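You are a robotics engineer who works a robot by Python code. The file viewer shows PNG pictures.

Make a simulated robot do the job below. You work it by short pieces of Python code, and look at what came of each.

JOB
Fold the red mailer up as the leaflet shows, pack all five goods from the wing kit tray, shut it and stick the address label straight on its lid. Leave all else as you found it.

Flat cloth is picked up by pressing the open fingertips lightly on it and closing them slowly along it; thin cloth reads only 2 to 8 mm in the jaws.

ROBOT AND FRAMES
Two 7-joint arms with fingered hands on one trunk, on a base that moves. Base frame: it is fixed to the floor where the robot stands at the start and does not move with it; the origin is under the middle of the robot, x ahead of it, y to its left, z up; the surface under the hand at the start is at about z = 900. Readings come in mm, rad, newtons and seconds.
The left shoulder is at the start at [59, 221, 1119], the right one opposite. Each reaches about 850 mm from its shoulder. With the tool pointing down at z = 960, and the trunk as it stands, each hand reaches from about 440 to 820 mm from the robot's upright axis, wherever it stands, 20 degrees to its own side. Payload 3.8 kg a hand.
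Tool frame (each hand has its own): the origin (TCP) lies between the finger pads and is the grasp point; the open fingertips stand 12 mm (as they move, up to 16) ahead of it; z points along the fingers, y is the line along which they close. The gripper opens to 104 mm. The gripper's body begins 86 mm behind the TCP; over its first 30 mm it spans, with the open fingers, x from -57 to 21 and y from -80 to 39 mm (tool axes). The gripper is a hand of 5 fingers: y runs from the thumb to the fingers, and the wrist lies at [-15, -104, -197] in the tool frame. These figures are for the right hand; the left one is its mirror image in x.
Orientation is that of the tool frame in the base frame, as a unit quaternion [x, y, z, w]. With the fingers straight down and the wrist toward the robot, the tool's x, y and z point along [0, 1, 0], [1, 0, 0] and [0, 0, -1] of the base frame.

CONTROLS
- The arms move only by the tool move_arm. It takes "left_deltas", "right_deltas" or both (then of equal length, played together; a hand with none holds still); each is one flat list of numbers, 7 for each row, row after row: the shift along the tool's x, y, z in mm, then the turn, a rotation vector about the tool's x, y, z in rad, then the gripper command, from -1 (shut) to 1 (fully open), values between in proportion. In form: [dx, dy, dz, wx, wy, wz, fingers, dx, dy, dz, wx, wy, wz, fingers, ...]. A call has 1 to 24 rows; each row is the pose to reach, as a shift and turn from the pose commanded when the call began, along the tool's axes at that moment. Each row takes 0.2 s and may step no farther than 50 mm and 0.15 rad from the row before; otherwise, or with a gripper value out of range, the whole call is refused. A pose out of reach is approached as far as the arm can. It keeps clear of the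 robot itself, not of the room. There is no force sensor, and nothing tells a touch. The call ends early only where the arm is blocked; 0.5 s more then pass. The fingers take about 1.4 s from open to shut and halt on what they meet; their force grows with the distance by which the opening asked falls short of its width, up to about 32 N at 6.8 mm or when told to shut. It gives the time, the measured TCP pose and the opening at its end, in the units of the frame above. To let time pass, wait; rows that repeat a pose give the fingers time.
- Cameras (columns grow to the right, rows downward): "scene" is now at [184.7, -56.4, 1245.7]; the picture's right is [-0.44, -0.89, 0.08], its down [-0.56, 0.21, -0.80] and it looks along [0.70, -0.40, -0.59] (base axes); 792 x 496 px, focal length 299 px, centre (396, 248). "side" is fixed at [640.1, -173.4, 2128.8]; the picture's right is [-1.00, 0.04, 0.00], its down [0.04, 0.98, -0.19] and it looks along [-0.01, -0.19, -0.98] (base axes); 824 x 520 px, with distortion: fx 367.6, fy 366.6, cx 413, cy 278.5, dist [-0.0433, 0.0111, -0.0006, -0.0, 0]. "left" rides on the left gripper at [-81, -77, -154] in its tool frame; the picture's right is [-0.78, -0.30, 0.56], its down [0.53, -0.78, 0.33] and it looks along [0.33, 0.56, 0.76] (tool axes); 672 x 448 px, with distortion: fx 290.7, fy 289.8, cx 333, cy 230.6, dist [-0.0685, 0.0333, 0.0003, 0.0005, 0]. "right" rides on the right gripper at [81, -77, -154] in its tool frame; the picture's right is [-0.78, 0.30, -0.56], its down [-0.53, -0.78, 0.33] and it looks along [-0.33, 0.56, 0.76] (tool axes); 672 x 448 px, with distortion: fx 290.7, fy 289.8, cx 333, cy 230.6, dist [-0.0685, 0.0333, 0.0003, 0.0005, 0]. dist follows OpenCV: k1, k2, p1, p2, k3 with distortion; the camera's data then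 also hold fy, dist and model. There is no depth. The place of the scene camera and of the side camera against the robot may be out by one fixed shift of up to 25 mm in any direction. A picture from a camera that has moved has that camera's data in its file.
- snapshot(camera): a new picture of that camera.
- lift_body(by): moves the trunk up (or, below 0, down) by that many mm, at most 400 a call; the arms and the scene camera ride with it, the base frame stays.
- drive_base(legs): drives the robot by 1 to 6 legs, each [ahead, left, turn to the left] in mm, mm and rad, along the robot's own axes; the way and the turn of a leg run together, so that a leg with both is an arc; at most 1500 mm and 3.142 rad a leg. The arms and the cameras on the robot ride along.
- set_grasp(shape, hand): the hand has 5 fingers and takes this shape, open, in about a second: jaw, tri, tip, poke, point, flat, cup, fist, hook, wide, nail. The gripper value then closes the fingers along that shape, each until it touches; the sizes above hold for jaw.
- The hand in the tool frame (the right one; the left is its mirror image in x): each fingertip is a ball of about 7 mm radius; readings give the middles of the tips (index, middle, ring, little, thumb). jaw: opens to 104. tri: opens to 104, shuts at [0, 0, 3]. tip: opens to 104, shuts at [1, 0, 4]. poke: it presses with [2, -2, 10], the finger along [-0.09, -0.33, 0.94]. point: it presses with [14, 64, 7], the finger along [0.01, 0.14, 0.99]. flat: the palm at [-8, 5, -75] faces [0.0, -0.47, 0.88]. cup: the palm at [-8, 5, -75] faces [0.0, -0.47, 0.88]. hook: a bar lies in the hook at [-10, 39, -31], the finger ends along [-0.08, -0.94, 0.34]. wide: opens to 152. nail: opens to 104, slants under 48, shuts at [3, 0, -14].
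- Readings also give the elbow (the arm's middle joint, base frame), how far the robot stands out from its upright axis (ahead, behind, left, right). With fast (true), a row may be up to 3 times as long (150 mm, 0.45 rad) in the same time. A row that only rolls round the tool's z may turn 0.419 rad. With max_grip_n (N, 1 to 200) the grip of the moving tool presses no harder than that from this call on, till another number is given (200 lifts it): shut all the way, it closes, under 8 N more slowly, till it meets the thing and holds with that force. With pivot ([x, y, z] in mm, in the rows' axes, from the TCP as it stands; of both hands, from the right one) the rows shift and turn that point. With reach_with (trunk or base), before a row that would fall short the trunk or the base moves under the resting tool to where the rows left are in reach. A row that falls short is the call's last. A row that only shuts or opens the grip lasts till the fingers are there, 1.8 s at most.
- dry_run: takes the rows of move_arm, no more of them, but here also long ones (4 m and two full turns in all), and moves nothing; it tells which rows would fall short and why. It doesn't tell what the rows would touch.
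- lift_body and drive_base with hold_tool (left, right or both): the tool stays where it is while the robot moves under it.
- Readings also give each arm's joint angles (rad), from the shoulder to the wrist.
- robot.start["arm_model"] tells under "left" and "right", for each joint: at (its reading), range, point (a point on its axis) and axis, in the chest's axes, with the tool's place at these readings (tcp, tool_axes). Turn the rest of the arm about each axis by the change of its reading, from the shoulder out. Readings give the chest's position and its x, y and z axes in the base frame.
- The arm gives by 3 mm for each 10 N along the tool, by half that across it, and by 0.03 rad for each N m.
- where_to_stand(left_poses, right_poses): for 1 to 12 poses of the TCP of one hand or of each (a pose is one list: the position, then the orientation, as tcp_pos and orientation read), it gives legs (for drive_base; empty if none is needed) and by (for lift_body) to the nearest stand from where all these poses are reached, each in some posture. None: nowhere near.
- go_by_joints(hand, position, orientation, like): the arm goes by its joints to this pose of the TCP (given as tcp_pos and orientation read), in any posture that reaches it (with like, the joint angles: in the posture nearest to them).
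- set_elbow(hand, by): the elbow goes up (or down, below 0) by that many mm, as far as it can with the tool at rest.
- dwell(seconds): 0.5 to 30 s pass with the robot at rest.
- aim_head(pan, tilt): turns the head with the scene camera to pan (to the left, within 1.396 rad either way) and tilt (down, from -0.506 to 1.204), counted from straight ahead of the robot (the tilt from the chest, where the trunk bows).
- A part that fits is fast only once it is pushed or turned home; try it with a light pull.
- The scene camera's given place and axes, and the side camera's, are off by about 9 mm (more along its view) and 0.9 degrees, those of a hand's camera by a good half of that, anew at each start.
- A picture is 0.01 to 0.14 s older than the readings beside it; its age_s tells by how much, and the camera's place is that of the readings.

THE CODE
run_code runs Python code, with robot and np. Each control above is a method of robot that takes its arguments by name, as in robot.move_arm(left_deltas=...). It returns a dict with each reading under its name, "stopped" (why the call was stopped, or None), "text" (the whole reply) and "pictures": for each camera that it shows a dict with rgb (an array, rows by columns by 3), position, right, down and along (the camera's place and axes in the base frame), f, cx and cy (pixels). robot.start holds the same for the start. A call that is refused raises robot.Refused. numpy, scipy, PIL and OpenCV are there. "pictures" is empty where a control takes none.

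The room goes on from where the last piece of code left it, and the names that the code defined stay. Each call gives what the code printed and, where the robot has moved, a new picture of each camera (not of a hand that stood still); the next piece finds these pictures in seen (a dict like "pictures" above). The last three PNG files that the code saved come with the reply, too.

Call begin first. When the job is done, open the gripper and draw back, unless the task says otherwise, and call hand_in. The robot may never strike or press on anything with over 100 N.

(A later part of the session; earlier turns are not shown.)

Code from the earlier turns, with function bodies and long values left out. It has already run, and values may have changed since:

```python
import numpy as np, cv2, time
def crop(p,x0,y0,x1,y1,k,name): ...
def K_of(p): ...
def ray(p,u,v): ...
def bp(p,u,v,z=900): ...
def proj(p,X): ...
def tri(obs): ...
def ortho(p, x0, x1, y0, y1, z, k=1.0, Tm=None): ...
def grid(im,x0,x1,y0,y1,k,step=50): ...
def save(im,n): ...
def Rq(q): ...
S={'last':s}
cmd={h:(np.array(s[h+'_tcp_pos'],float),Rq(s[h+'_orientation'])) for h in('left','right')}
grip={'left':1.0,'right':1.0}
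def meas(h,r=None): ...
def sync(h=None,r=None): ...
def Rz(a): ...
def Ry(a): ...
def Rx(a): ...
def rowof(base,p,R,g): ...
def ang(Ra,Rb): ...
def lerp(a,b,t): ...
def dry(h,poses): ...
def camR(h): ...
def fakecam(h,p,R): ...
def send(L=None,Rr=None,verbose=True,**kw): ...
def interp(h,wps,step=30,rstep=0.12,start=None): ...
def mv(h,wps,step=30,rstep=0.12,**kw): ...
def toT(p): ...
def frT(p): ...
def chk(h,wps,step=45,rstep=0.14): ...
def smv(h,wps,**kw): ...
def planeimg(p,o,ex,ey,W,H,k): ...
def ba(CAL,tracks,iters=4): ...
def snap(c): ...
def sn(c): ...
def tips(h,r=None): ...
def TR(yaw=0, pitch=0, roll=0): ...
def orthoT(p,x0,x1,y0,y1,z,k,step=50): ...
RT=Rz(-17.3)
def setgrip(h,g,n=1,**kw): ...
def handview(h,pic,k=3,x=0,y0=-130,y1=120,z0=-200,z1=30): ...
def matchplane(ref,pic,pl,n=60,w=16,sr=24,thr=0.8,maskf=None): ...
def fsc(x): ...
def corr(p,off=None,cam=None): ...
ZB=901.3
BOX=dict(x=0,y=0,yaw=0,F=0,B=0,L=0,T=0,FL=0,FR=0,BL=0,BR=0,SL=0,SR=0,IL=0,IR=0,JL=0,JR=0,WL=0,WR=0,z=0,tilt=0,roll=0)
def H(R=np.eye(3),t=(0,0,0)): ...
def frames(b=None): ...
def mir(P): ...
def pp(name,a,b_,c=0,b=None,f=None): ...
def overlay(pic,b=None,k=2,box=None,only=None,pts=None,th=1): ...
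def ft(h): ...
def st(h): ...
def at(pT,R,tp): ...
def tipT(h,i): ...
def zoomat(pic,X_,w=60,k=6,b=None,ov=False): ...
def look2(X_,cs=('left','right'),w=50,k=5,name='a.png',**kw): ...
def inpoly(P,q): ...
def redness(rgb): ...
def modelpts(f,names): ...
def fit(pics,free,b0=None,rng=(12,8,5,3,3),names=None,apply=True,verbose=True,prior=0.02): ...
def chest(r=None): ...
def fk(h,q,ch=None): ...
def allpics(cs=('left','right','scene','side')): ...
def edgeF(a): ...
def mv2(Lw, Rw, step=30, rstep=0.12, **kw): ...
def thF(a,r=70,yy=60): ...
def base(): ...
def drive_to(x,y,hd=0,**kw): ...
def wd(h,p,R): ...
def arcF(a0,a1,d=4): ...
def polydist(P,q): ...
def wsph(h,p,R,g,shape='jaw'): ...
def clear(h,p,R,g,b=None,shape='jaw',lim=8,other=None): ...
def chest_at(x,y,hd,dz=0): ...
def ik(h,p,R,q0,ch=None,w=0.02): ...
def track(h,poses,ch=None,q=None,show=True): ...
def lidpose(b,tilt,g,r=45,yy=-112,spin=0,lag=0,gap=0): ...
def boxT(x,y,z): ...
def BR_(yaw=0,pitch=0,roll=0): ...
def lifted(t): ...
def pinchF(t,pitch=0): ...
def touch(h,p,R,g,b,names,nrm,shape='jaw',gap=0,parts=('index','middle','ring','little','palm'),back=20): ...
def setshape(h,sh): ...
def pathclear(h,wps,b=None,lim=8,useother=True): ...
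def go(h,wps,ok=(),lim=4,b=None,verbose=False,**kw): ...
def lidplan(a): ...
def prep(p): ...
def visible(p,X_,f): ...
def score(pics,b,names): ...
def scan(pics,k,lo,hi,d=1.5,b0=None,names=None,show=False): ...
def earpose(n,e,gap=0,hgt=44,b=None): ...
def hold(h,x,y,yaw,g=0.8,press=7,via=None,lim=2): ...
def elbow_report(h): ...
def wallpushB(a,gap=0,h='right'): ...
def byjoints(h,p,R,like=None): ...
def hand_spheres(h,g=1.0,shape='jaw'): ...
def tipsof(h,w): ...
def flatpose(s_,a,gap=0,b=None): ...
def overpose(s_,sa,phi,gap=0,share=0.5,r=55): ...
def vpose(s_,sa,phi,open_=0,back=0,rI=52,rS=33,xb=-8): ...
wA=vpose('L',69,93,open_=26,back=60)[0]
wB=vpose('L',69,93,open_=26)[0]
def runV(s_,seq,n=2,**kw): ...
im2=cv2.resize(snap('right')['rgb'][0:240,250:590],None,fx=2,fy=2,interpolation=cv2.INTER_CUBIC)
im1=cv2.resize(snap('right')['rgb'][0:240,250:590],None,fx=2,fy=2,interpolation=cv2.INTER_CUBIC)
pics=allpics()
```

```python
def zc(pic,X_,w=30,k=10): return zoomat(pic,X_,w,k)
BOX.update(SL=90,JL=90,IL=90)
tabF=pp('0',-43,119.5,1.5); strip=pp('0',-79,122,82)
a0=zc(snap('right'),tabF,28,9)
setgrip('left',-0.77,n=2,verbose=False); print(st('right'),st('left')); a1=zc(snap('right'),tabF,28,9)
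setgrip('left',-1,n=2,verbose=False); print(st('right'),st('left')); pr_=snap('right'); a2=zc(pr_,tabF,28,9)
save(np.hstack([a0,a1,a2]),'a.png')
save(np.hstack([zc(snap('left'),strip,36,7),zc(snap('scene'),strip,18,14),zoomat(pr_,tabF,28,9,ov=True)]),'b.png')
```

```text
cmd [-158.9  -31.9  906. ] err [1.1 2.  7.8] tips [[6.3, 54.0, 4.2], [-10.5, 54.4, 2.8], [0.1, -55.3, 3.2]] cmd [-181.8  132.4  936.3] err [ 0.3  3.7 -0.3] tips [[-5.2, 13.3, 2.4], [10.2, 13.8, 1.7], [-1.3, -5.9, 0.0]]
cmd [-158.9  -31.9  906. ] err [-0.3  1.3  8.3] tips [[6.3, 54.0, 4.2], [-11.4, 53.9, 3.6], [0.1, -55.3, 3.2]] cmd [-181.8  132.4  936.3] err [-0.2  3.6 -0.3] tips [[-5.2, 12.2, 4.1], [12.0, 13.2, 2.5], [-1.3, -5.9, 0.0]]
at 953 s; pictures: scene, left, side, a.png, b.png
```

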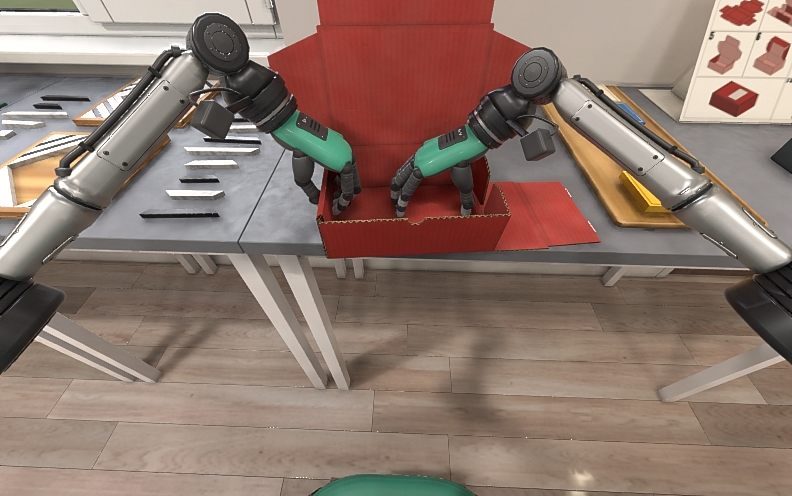

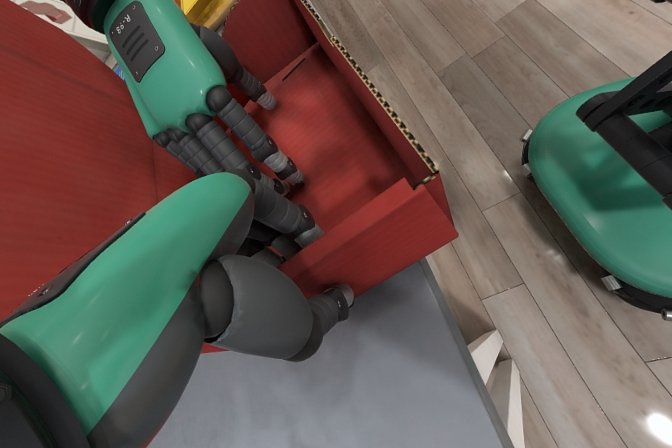

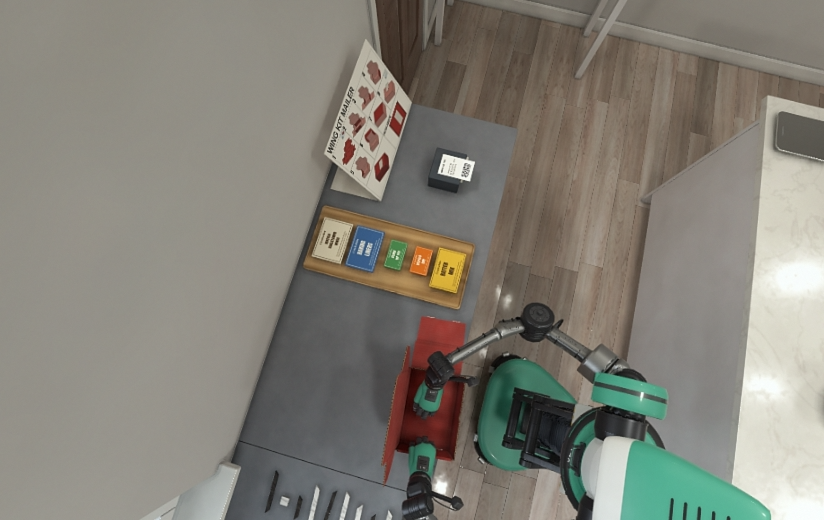

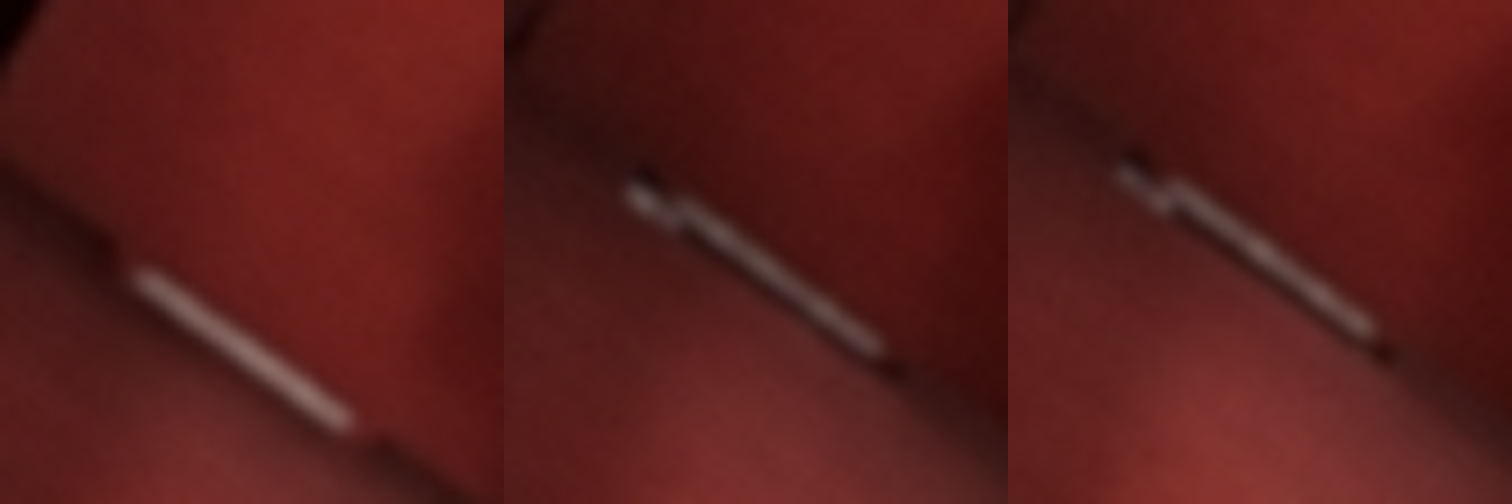

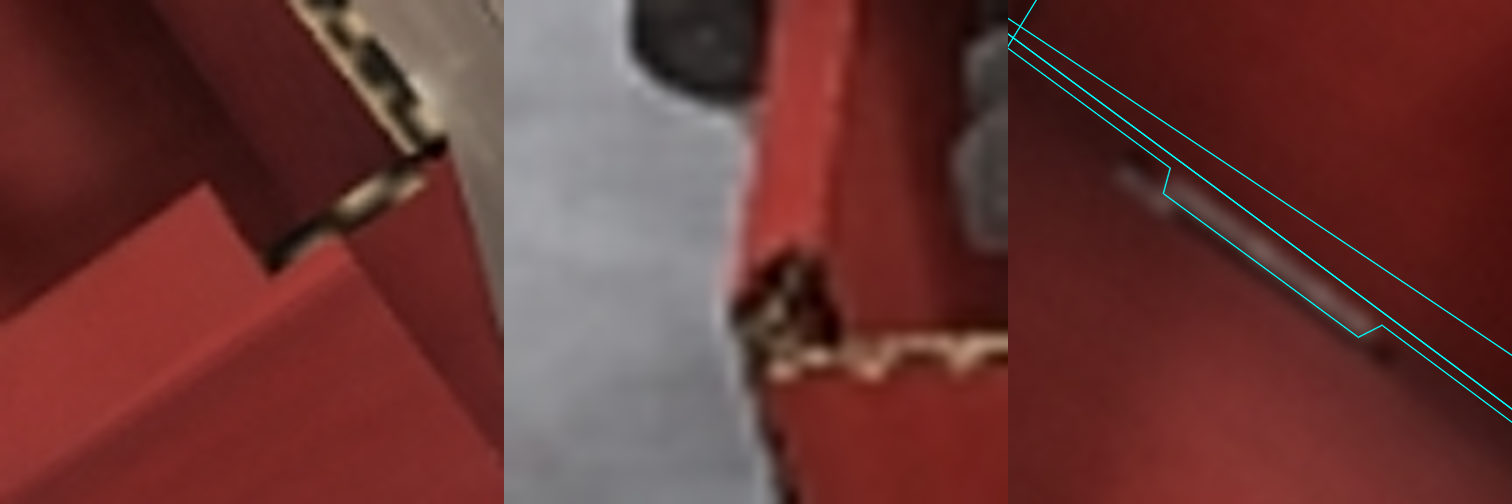

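```python
BOX.update(JL=70,IL=110)
mv('right',[(cmd['right'][0]+[0,0,20],None)],step=8,verbose=False)
fit(allpics(),['x','y','yaw','F','B'],rng=(5,3))
RS=BR_(12,22); tt=np.array([0,-10.5,3.])
def pressS(z,x=-58,y=120.5): return (boxT(x,y,z)-RS@tt,RS,-0.9)
print(clear('right',*pressS(996),other=(*meas('left'),-0.8,'jaw')))
wps=[(boxT(-10,-45,1040),BR_(70,5),0),(boxT(-60,40,1045),BR_(30,18),-0.9),pressS(1020),pressS(1003)]
print(pathclear('right',wps))
go('right',wps,step=30,verbose=True)
for z in(998,995,992,989,986):
    mv('right',[pressS(z)],verbose=False); print(z,tipT('right',4).round(1),st('right'),st('left'))
save(np.hstack([zc(snap('left'),strip,50,5),zc(snap('right'),strip,50,5)]),'b.png')
```

```text
{'x': -161.0, 'y': 10.4, 'yaw': 6.1, 'F': 85.9, 'B': 84.1} n 1926 med 0.62
{'FL': ('thumb3', 6.6), 'SL': ('thumb3', 4.1), 'JL': ('thumb3', 0.8), 'IL': ('thumb3', 0.8), 'hand': ('ring1', 'palm', -7.7)}
{'hand': ('ring1', 'palm', -8.3), 'JL': ('thumb3', 7.8), 'IL': ('thumb3', 7.8)}
TOO CLOSE {'hand': ('ring1', 'palm', -8.3)}
Traceback (most recent call last):
  File "code85", line 10, in <module>
    go('right',wps,step=30,verbose=True)
    ~~^^^^^^^^^^^^^^^^^^^^^^^^^^^^^^^^^^
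  File "code44", line 15, in go
    if bad: print('TOO CLOSE',bad); raise RuntimeError('clearance')
                                    ^^^^^^^^^^^^^^^^^^^^^^^^^^^^^^^
RuntimeError: clearance
at 954 s; pictures: scene, right, side
```

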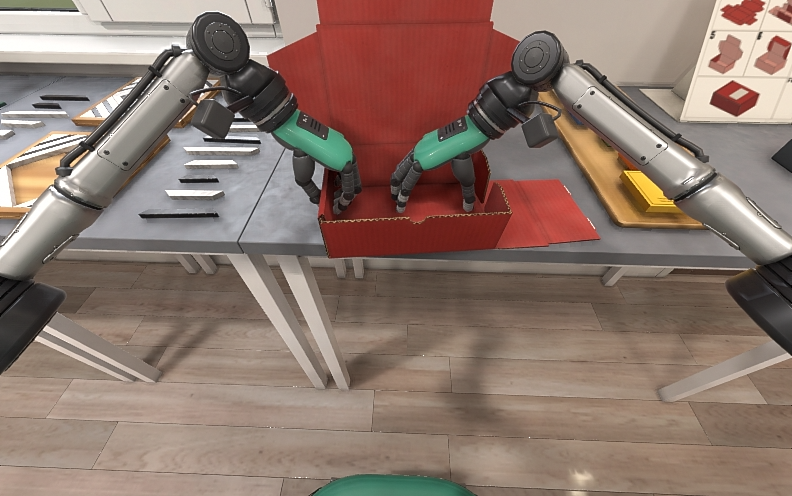

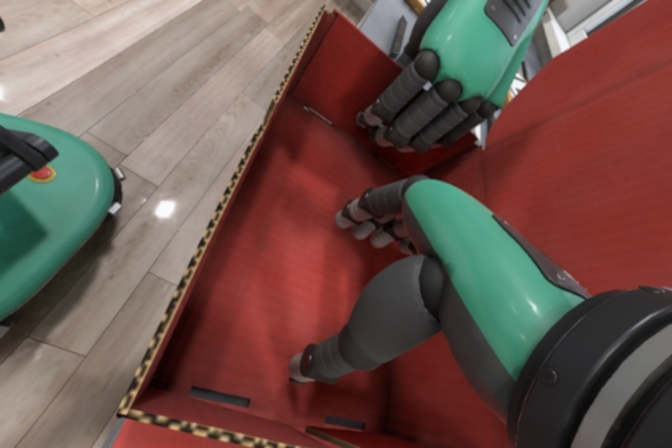

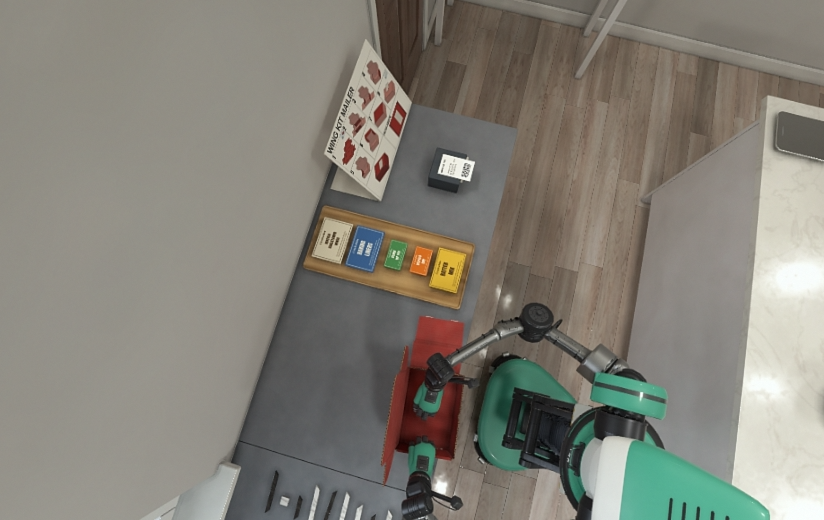

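```python
go('right',[(boxT(-10,-45,1040),BR_(70,5),0)],step=30)
mv('left',[(cmd['left'][0]+RT@np.array([38,2,0.5]),None)],step=6)
BOX['x']+=38
pics=allpics(); scan(pics,'x',BOX['x']-8,BOX['x']+8,1); fit(pics,['x','y','yaw','F','B'],rng=(5,3))
for sh in('jaw','tip'):
  for yw in(-10,10,30,50):
    for pt in(25,40):
        RS=BR_(yw,pt); c=clear('right',boxT(-60,120.5,996)-RS@tt,RS,-0.9,None,sh,lim=3,other=(*meas('left'),-0.8,'jaw')); print(sh,yw,pt,c)
```

```text
left at [-143.9  135.5  938.2] err [-0.1  1.2  1.4] rot [-0.   0.1 -0.2] w 10.7
{'x': -120.9, 'y': 12.0, 'yaw': 7.9, 'F': 86.5, 'B': 84.3} n 1983 med 0.53
jaw -10 25 {'JL': ('thumb3', 0.8), 'IL': ('thumb3', 0.8), 'hand': ('middle1', 'palm', 0.4)}
jaw -10 40 {'JL': ('thumb3', 0.8), 'IL': ('thumb3', 0.8), 'hand': ('middle1', 'palm', 7.5)}
jaw 10 25 {'JL': ('thumb3', 0.8), 'IL': ('thumb3', 0.8), 'hand': ('ring1', 'palm', -4.3)}
jaw 10 40 {'JL': ('thumb3', 0.8), 'IL': ('thumb3', 0.8), 'hand': ('ring1', 'palm', 2.8)}
jaw 30 25 {'JL': ('thumb3', 0.8), 'IL': ('thumb3', 0.8), 'hand': ('ring1', 'palm', -8.9)}
jaw 30 40 {'JL': ('thumb3', 0.8), 'IL': ('thumb3', 0.8), 'hand': ('ring1', 'palm', -3.3)}
jaw 50 25 {'JL': ('thumb3', 0.8), 'IL': ('thumb3', 0.8), 'hand': ('little1', 'palm', -13.1)}
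jaw 50 40 {'JL': ('thumb3', 0.8), 'IL': ('thumb3', 0.8), 'hand': ('little1', 'palm', -12.0)}
tip -10 25 {'JL': ('thumb3', 0.8), 'IL': ('thumb3', 0.8), 'hand': ('index0', 'palm', 0.4)}
tip -10 40 {'JL': ('thumb3', 0.8), 'IL': ('thumb3', 0.8), 'hand': ('index1', 'palm', 8.4)}
tip 10 25 {'JL': ('thumb3', 0.8), 'IL': ('thumb3', 0.8), 'hand': ('index0', 'palm', 4.7)}
tip 10 40 {'JL': ('thumb3', 0.8), 'IL': ('thumb3', 0.8), 'hand': ('index1', 'palm', 13.0)}
tip 30 25 {'JL': ('thumb3', 0.8), 'IL': ('thumb3', 0.8), 'hand': ('middle0', 'palm', 5.0)}
tip 30 40 {'JL': ('thumb3', 0.8), 'IL': ('thumb3', 0.8), 'hand': ('index1', 'thumb0', 15.5)}
tip 50 25 {'JL': ('thumb3', 0.8), 'IL': ('thumb3', 0.8), 'hand': ('ring0', 'palm', 0.8)}
tip 50 40 {'JL': ('thumb3', 0.8), 'IL': ('thumb3', 0.8), 'hand': ('ring0', 'palm', 12.3)}
at 958 s; pictures: scene, right, left, side
```

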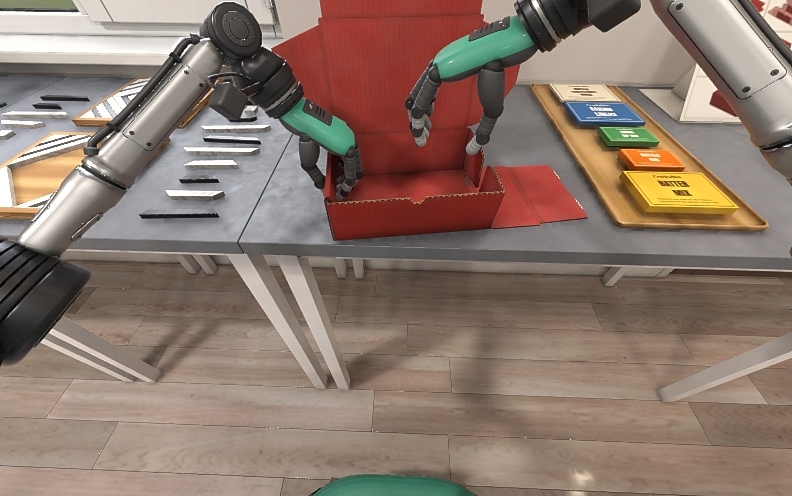

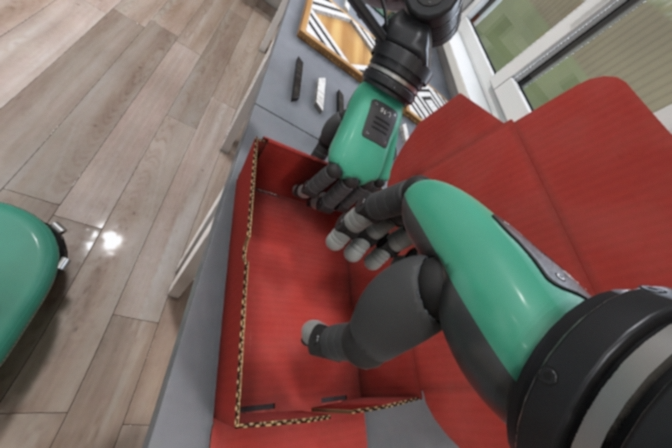

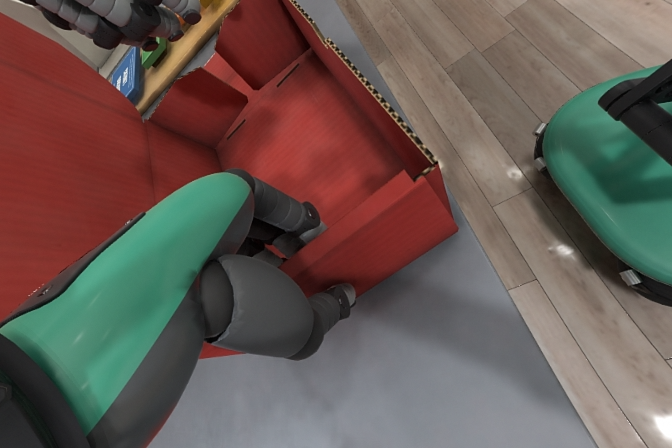

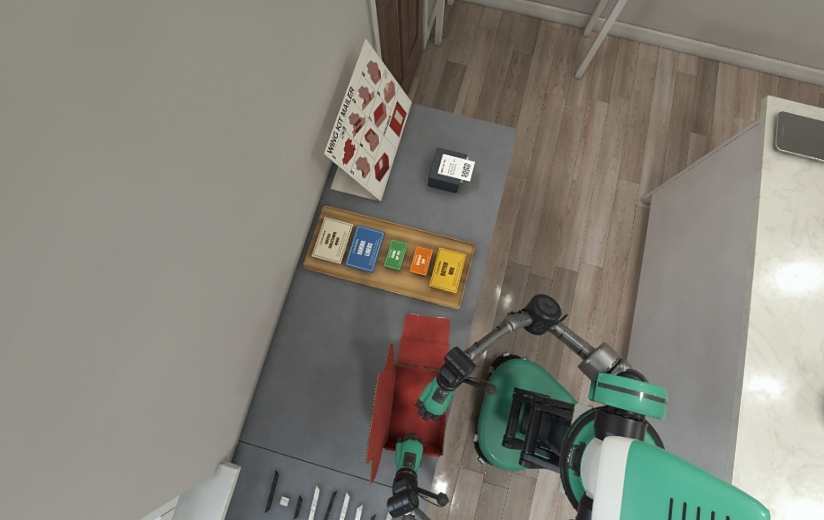

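```python
setshape('right','tip'); setgrip('right',-1,n=2,verbose=False); print(ft('right').tolist())
tt=ft('right')[4]; RS=BR_(18,35)
def pressS(z,x=-57,y=120): return (boxT(x,y,z)-RS@tt,RS,-1)
wps=[(boxT(-70,40,1045),BR_(35,25),-1),pressS(1025),pressS(1004)]
print(pathclear('right',wps))
go('right',wps,step=30,verbose=True,lim=2)
strip=pp('0',-79,122,82); tabF=pp('0',-43,119.5,1.5)
a0=zc(snap('left'),strip,50,5)
for z in(999,996,993,990,987):
    mv('right',[pressS(z)],verbose=False); f_=frames(); print(z,((tips('right')[4]-f_['0'][:3,3])@f_['0'][:3,:3]+[0,0,ZB]).round(1),st('right'),st('left'))
save(np.hstack([a0,zc(snap('left'),strip,50,5),zc(snap('right'),strip,50,5)]),'b.png')
```

```text
[[2.0, 1.5, 3.5], [-9.0, -4.6, -48.7], [-25.1, -6.8, -57.1], [-36.0, -8.1, -62.6], [-0.8, -6.0, 3.3]]
{'hand': ('index1', 'palm', 9.1), 'JL': ('thumb3', 6.3), 'IL': ('thumb3', 6.3)}
right at [-190.3  123.6 1010.1] err [ 1.1 -1.6 -0. ] rot [-0.   0.2  0. ] w 0.2
999 [ -47.4  115.7 1016.2] cmd [-191.4  125.1 1005.1] err [-0.2 -1.5  0.7] tips [[5.2, -21.0, -8.6], [-9.1, 0.1, -52.9], [-6.6, 10.6, -5.3]] cmd [-143.8  134.4  936.8] err [1.  2.6 1.2] tips [[-4.8, 12.3, 3.5], [9.1, 12.1, 3.2], [-1.1, -5.7, 0.6]]
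996 [ -50.2  115.3 1002.4] cmd [-191.4  125.1 1002.1] err [ 0.2 -0.8 -0.3] tips [[3.3, -7.3, -0.3], [-9.4, -2.6, -47.2], [-6.6, 2.1, 0.7]] cmd [-143.8  134.4  936.8] err [1.  2.6 1.2] tips [[-4.8, 12.3, 3.5], [9.1, 12.1, 3.2], [-1.1, -5.7, 0.6]]
993 [-50.2 115.5 999.8] cmd [-191.4  125.1  999.1] err [ 0.2 -0.6  0.1] tips [[2.6, -6.1, 1.2], [-9.4, -2.6, -47.2], [-6.6, 2.1, 0.7]] cmd [-143.8  134.4  936.8] err [1.  2.6 1.2] tips [[-4.8, 12.3, 3.5], [9.1, 12.1, 3.2], [-1.1, -5.7, 0.6]]
990 [-48.5 116.  997.8] cmd [-191.4  125.1  996.1] err [1.8 0.1 1.1] tips [[2.3, -7.2, -0.5], [-9.4, -2.6, -47.2], [-6.6, 2.1, 0.7]] cmd [-143.8  134.4  936.8] err [1.  2.6 1.2] tips [[-4.8, 12.3, 3.5], [9.1, 12.1, 3.2], [-1.1, -5.7, 0.6]]
987 [-49.  116.2 997.8] cmd [-191.4  125.1  993.1] err [-0.  -0.   2.5] tips [[4.3, -8.6, -1.0], [-9.4, -2.4, -50.9], [-6.9, 4.1, 0.1]] cmd [-143.8  134.4  936.8] err [0.7 2.6 1.2] tips [[-5.0, 13.1, 3.4], [11.2, 11.8, 1.9], [-1.1, -5.7, 0.6]]
at 970 s; pictures: scene, right, side, b.png
```

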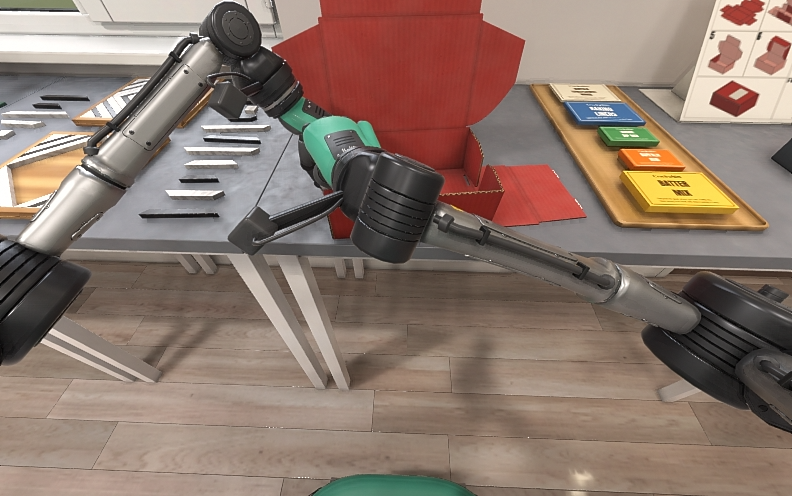

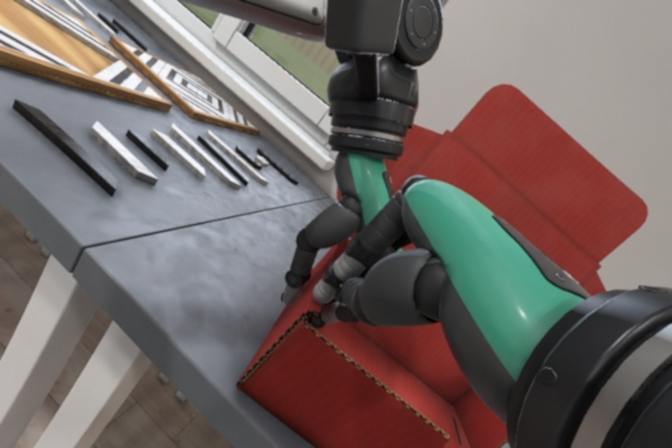

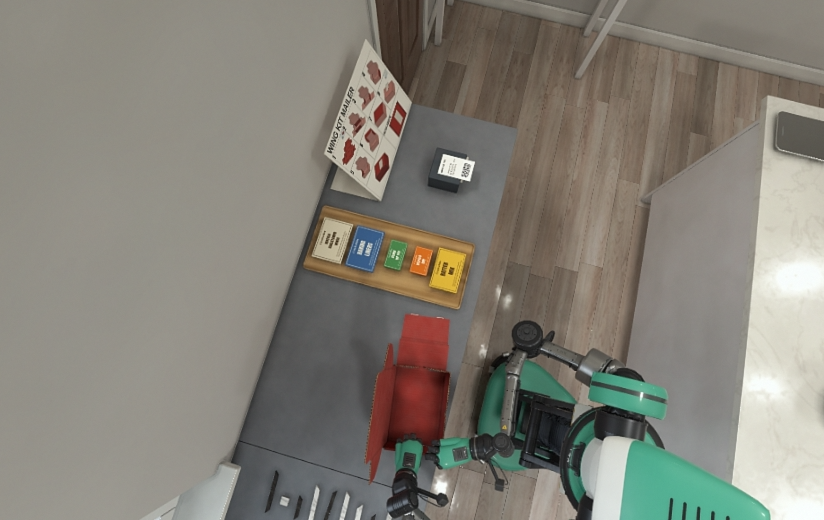

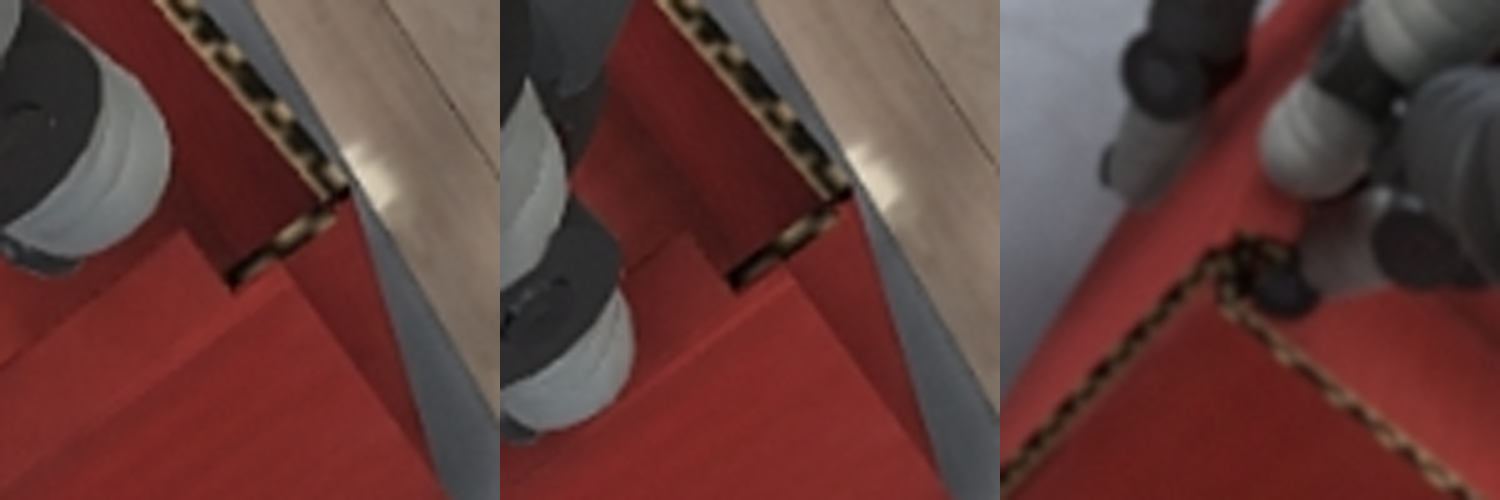

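```python
import inspect
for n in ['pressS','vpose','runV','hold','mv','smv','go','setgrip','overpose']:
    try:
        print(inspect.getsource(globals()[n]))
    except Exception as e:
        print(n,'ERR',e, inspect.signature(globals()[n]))
P=allpics()
print(type(P), [ (p['rgb'].shape) for p in (P if isinstance(P,list) else P.values())])
```

```text
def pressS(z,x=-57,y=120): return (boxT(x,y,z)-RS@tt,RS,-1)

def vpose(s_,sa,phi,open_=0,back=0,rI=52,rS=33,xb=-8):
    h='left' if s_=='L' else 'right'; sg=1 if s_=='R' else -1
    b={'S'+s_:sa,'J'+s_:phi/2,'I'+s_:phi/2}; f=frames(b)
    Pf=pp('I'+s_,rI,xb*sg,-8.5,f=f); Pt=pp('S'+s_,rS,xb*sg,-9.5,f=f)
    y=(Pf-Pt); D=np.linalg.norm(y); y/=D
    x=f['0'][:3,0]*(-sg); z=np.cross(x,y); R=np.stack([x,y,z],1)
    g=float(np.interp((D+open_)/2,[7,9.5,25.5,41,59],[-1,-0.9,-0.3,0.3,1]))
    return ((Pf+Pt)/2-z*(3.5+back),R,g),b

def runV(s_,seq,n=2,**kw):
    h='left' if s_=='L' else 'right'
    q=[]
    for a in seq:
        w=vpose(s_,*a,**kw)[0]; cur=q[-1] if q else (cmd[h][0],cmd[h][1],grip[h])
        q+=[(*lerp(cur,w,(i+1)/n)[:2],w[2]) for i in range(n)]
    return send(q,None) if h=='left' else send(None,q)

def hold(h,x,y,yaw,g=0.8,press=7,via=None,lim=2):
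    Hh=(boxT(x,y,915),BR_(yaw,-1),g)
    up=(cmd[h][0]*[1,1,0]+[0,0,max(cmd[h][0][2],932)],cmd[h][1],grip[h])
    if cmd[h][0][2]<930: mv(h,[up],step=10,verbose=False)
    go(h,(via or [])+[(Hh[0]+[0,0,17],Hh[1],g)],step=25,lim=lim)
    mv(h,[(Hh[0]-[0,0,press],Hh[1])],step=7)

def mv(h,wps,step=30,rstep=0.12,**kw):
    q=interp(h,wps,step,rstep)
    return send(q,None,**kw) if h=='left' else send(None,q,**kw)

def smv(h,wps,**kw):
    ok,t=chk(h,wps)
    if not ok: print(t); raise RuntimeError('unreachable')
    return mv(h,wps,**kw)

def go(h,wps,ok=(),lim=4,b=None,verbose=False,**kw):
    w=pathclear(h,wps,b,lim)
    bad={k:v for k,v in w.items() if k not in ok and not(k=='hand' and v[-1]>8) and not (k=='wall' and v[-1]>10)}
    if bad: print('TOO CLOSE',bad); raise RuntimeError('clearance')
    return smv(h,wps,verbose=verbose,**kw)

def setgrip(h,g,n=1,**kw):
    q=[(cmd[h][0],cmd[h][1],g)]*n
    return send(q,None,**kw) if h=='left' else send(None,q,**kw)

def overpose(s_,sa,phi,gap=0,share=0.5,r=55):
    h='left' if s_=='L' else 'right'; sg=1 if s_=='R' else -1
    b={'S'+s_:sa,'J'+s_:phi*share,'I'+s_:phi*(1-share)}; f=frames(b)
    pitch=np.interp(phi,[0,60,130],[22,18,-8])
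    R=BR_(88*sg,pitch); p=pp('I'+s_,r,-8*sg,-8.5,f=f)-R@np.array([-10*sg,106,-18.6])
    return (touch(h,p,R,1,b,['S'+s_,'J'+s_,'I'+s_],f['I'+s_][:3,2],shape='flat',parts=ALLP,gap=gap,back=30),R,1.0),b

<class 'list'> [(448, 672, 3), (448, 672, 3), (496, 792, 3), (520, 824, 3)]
at 972 s; pictures: none, as the robot has not moved
```

```python
save(np.vstack([cv2.resize(P[0]['rgb'],None,fx=1.6,fy=1.6),cv2.resize(P[1]['rgb'],None,fx=1.6,fy=1.6)]),'a.png')
save(zoomat(P[2],boxT(0,60,950),110,5),'b.png')
save(zoomat(P[3],boxT(0,0,950),90,6),'c.png')
print(st('left')); print(st('right'))
```

```text
cmd [-143.8  134.4  936.8] err [0.7 2.6 1.2] tips [[-5.0, 13.1, 3.4], [11.2, 11.8, 1.9], [-1.1, -5.7, 0.6]]
cmd [-191.4  125.1  993.1] err [-0.  -0.   2.5] tips [[4.3, -8.6, -1.0], [-9.4, -2.4, -50.9], [-6.9, 4.1, 0.1]]
at 972 s; pictures: a.png, b.png, c.png
```

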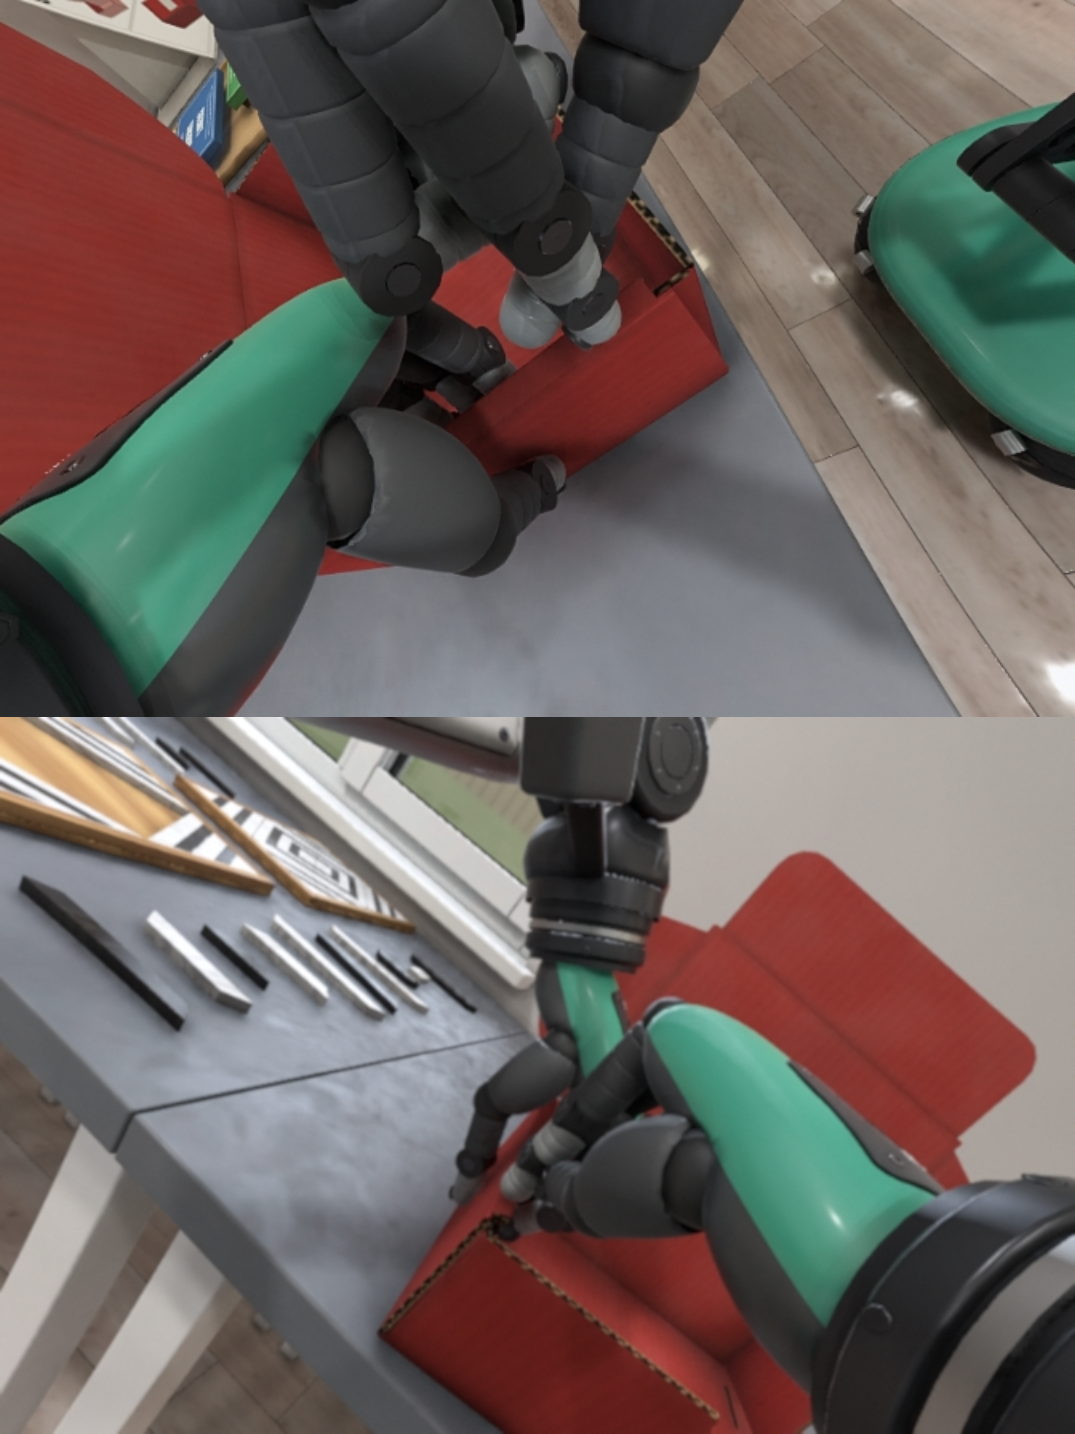

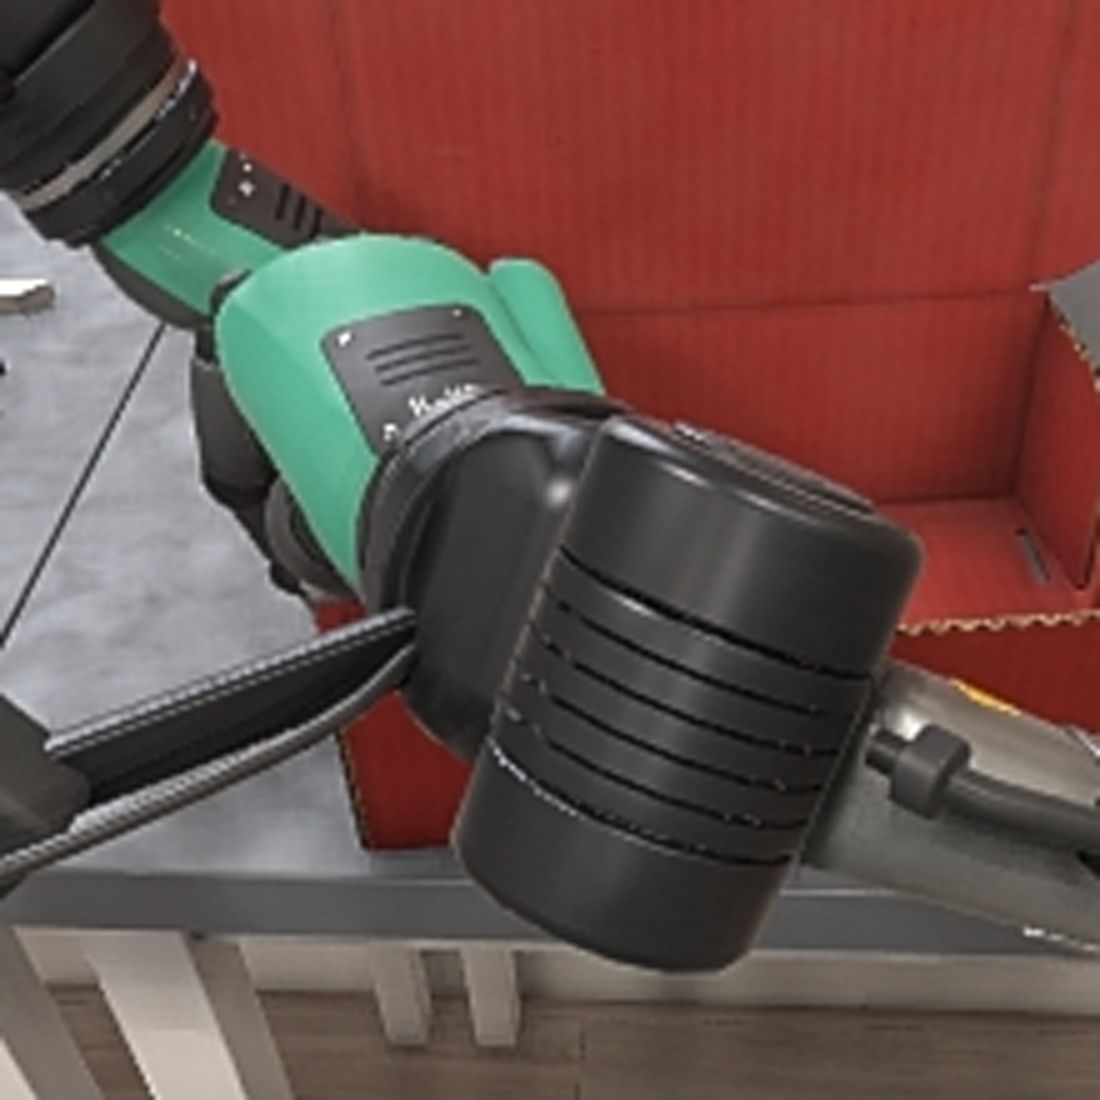

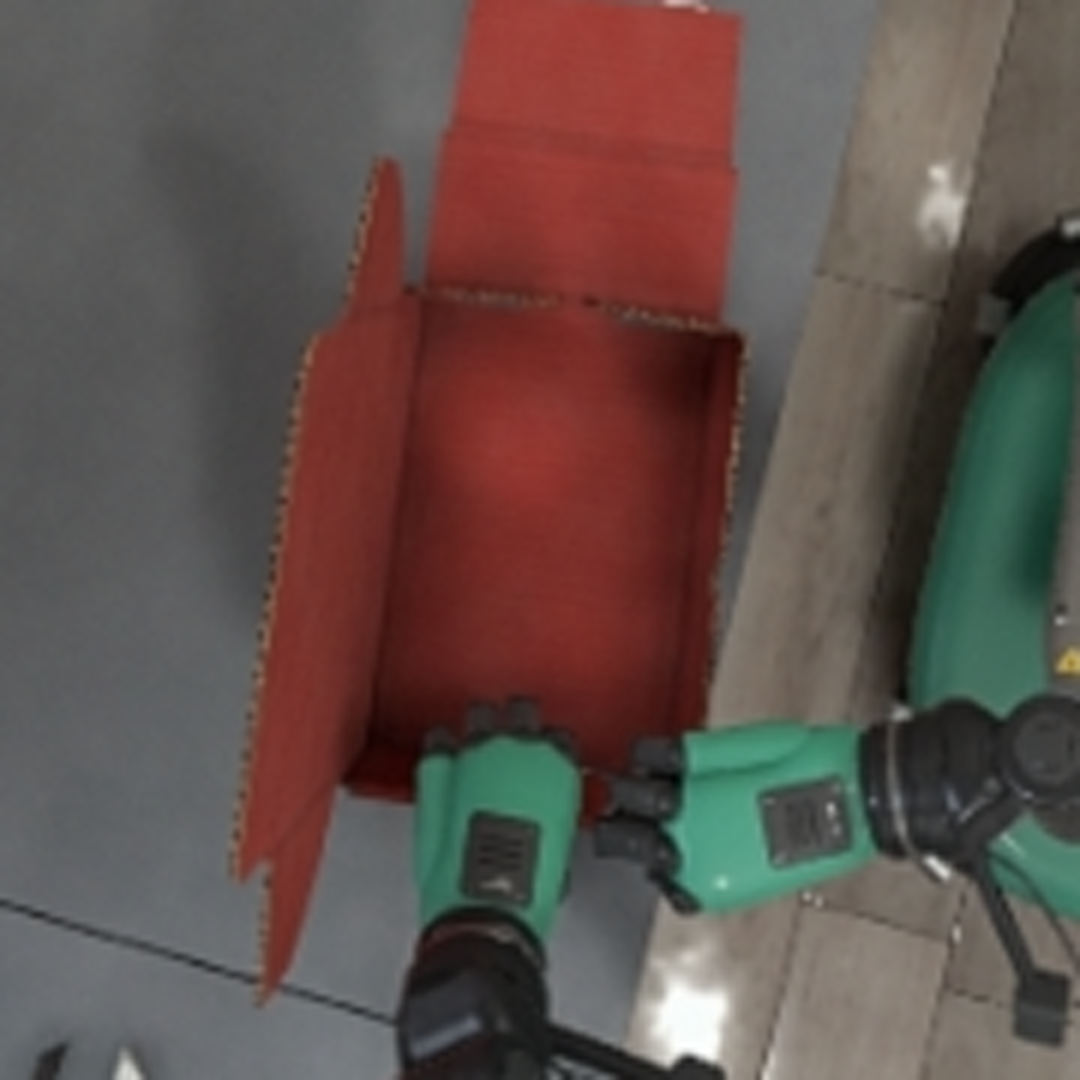

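```python
def inbox(X_):
    W=frames()['0']; l=(np.array(X_)-W[:3,3])@W[:3,:3]; return (l+[0,0,ZB]).round(1)
def rep():
    print('R',st('right')); print('   tips box',inbox(tips('right'))[[0,4]].tolist())
    print('L',st('left')); print('   tips box',inbox(tips('left'))[[0,1,2,3,4]].tolist())
rep()
setgrip('left',-1,3,max_grip_n=6,verbose=False)
rep()
mv('right',[pressS(984)],step=2,verbose=False,max_grip_n=200)
rep()
```

```text
R cmd [-191.4  125.1  993.1] err [-0.  -0.   2.5] tips [[4.3, -8.6, -1.0], [-9.4, -2.4, -50.9], [-6.9, 4.1, 0.1]]
   tips box [[-63.0, 123.4, 991.5], [-49.0, 116.2, 997.8]]
L cmd [-143.8  134.4  936.8] err [0.7 2.6 1.2] tips [[-5.0, 13.1, 3.4], [11.2, 11.8, 1.9], [-1.1, -5.7, 0.6]]
   tips box [[-10.4, 114.4, 933.1], [5.8, 114.8, 934.7], [21.6, 114.0, 937.4], [37.7, 113.2, 949.4], [-5.7, 132.5, 938.1]]
R cmd [-191.4  125.1  993.1] err [ 0.3 -0.   2.1] tips [[3.9, -7.8, -0.1], [-8.5, -3.4, -50.4], [-6.9, 2.4, 0.0]]
   tips box [[-61.5, 123.3, 990.8], [-50.1, 115.7, 996.6]]
L cmd [-143.8  134.4  936.8] err [0.9 2.1 1.6] tips [[-6.0, 12.9, 3.5], [11.0, 12.8, 3.6], [-0.8, -7.5, 0.9]]
   tips box [[-11.3, 114.1, 933.4], [5.7, 113.6, 933.3], [21.7, 112.1, 937.4], [37.1, 112.0, 949.6], [-5.3, 133.9, 938.4]]
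R cmd [-191.4  125.1  990.1] err [1.2 1.  5.9] tips [[3.9, -7.8, -0.1], [-8.5, -3.4, -50.4], [-7.1, 2.9, -0.1]]
   tips box [[-60.4, 124.2, 991.6], [-48.6, 116.5, 997.7]]
L cmd [-143.8  134.4  936.8] err [0.8 2.3 1.3] tips [[-7.2, 13.7, 4.2], [11.0, 12.8, 3.6], [-0.8, -7.5, 0.9]]
   tips box [[-12.5, 113.7, 932.3], [5.7, 113.8, 933.0], [21.6, 112.3, 937.1], [37.0, 112.2, 949.4], [-5.3, 134.1, 938.1]]
at 976 s; pictures: scene, side
```

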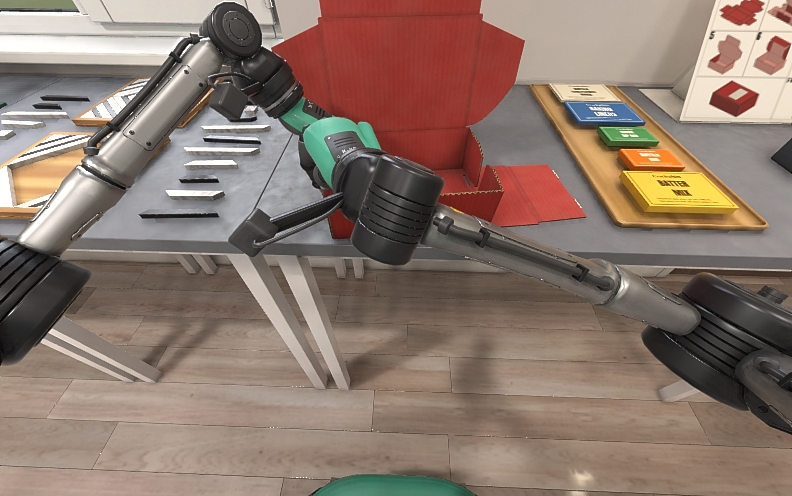

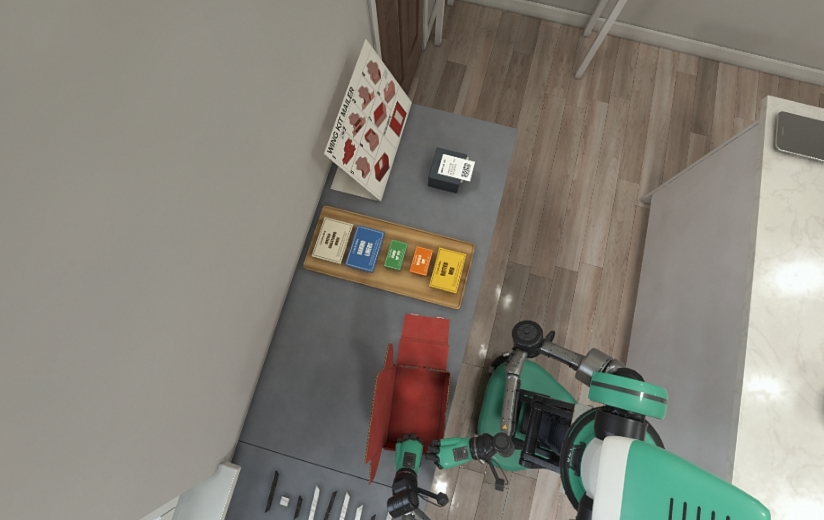

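```python
def shiftb(h,d,step=3,g=None,**kw):
    W=frames()['0'][:3,:3]
    return mv(h,[(cmd[h][0]+W@np.array(d,float),cmd[h][1])+((g,) if g is not None else ())],step=step,verbose=False,**kw)
shiftb('right',[0,0,12],6); shiftb('right',[2,-5,0],5)
rep()
for i in range(4):
    shiftb('right',[0,0,-3],3); print(i,inbox(tips('right'))[[0,4]].tolist(),(RT.T@(meas('right')[0]-cmd['right'][0])).round(1), inbox(tips('left'))[[1,4]].tolist())
a=snap('right'); b=snap('left')
save(np.hstack([zc(a,pp('0',-60,120,80),50,7),zc(b,pp('0',-60,120,80),50,7)]),'a.png')
```

```text
R cmd [-188.7  120.4 1002.1] err [ 2.1  1.1 -0. ] tips [[2.5, -4.4, 0.7], [-8.8, -4.5, -47.0], [-7.0, 0.5, 1.0]]
   tips box [[-54.0, 118.9, 999.0], [-47.1, 111.2, 1001.6]]
L cmd [-143.8  134.4  936.8] err [1.2 2.1 1.3] tips [[-6.2, 13.3, 3.4], [11.0, 12.8, 3.6], [-0.8, -7.5, 0.9]]
   tips box [[-11.2, 113.7, 933.1], [6.0, 113.5, 933.0], [22.0, 112.1, 937.0], [37.4, 111.9, 949.3], [-5.0, 133.8, 938.1]]
0 [[-55.5, 118.9, 996.0], [-48.6, 111.1, 998.6]] [ 0.6  0.9 -0. ] [[6.0, 113.5, 932.9], [-5.0, 133.8, 938.0]]
1 [[-54.1, 119.2, 994.2], [-47.1, 111.5, 996.8]] [2.  1.4 1.2] [[6.0, 113.5, 933.0], [-5.0, 133.8, 938.1]]
2 [[-57.6, 119.0, 992.6], [-47.2, 112.3, 999.0]] [1.6 1.4 4. ] [[5.8, 113.6, 932.9], [-5.2, 133.9, 938.0]]
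3 [[-60.7, 119.8, 990.8], [-49.5, 111.2, 996.7]] [-0.6  0.4  4.7] [[5.4, 113.5, 933.0], [-5.6, 133.8, 938.1]]
at 982 s; pictures: scene, right, side, a.png
```

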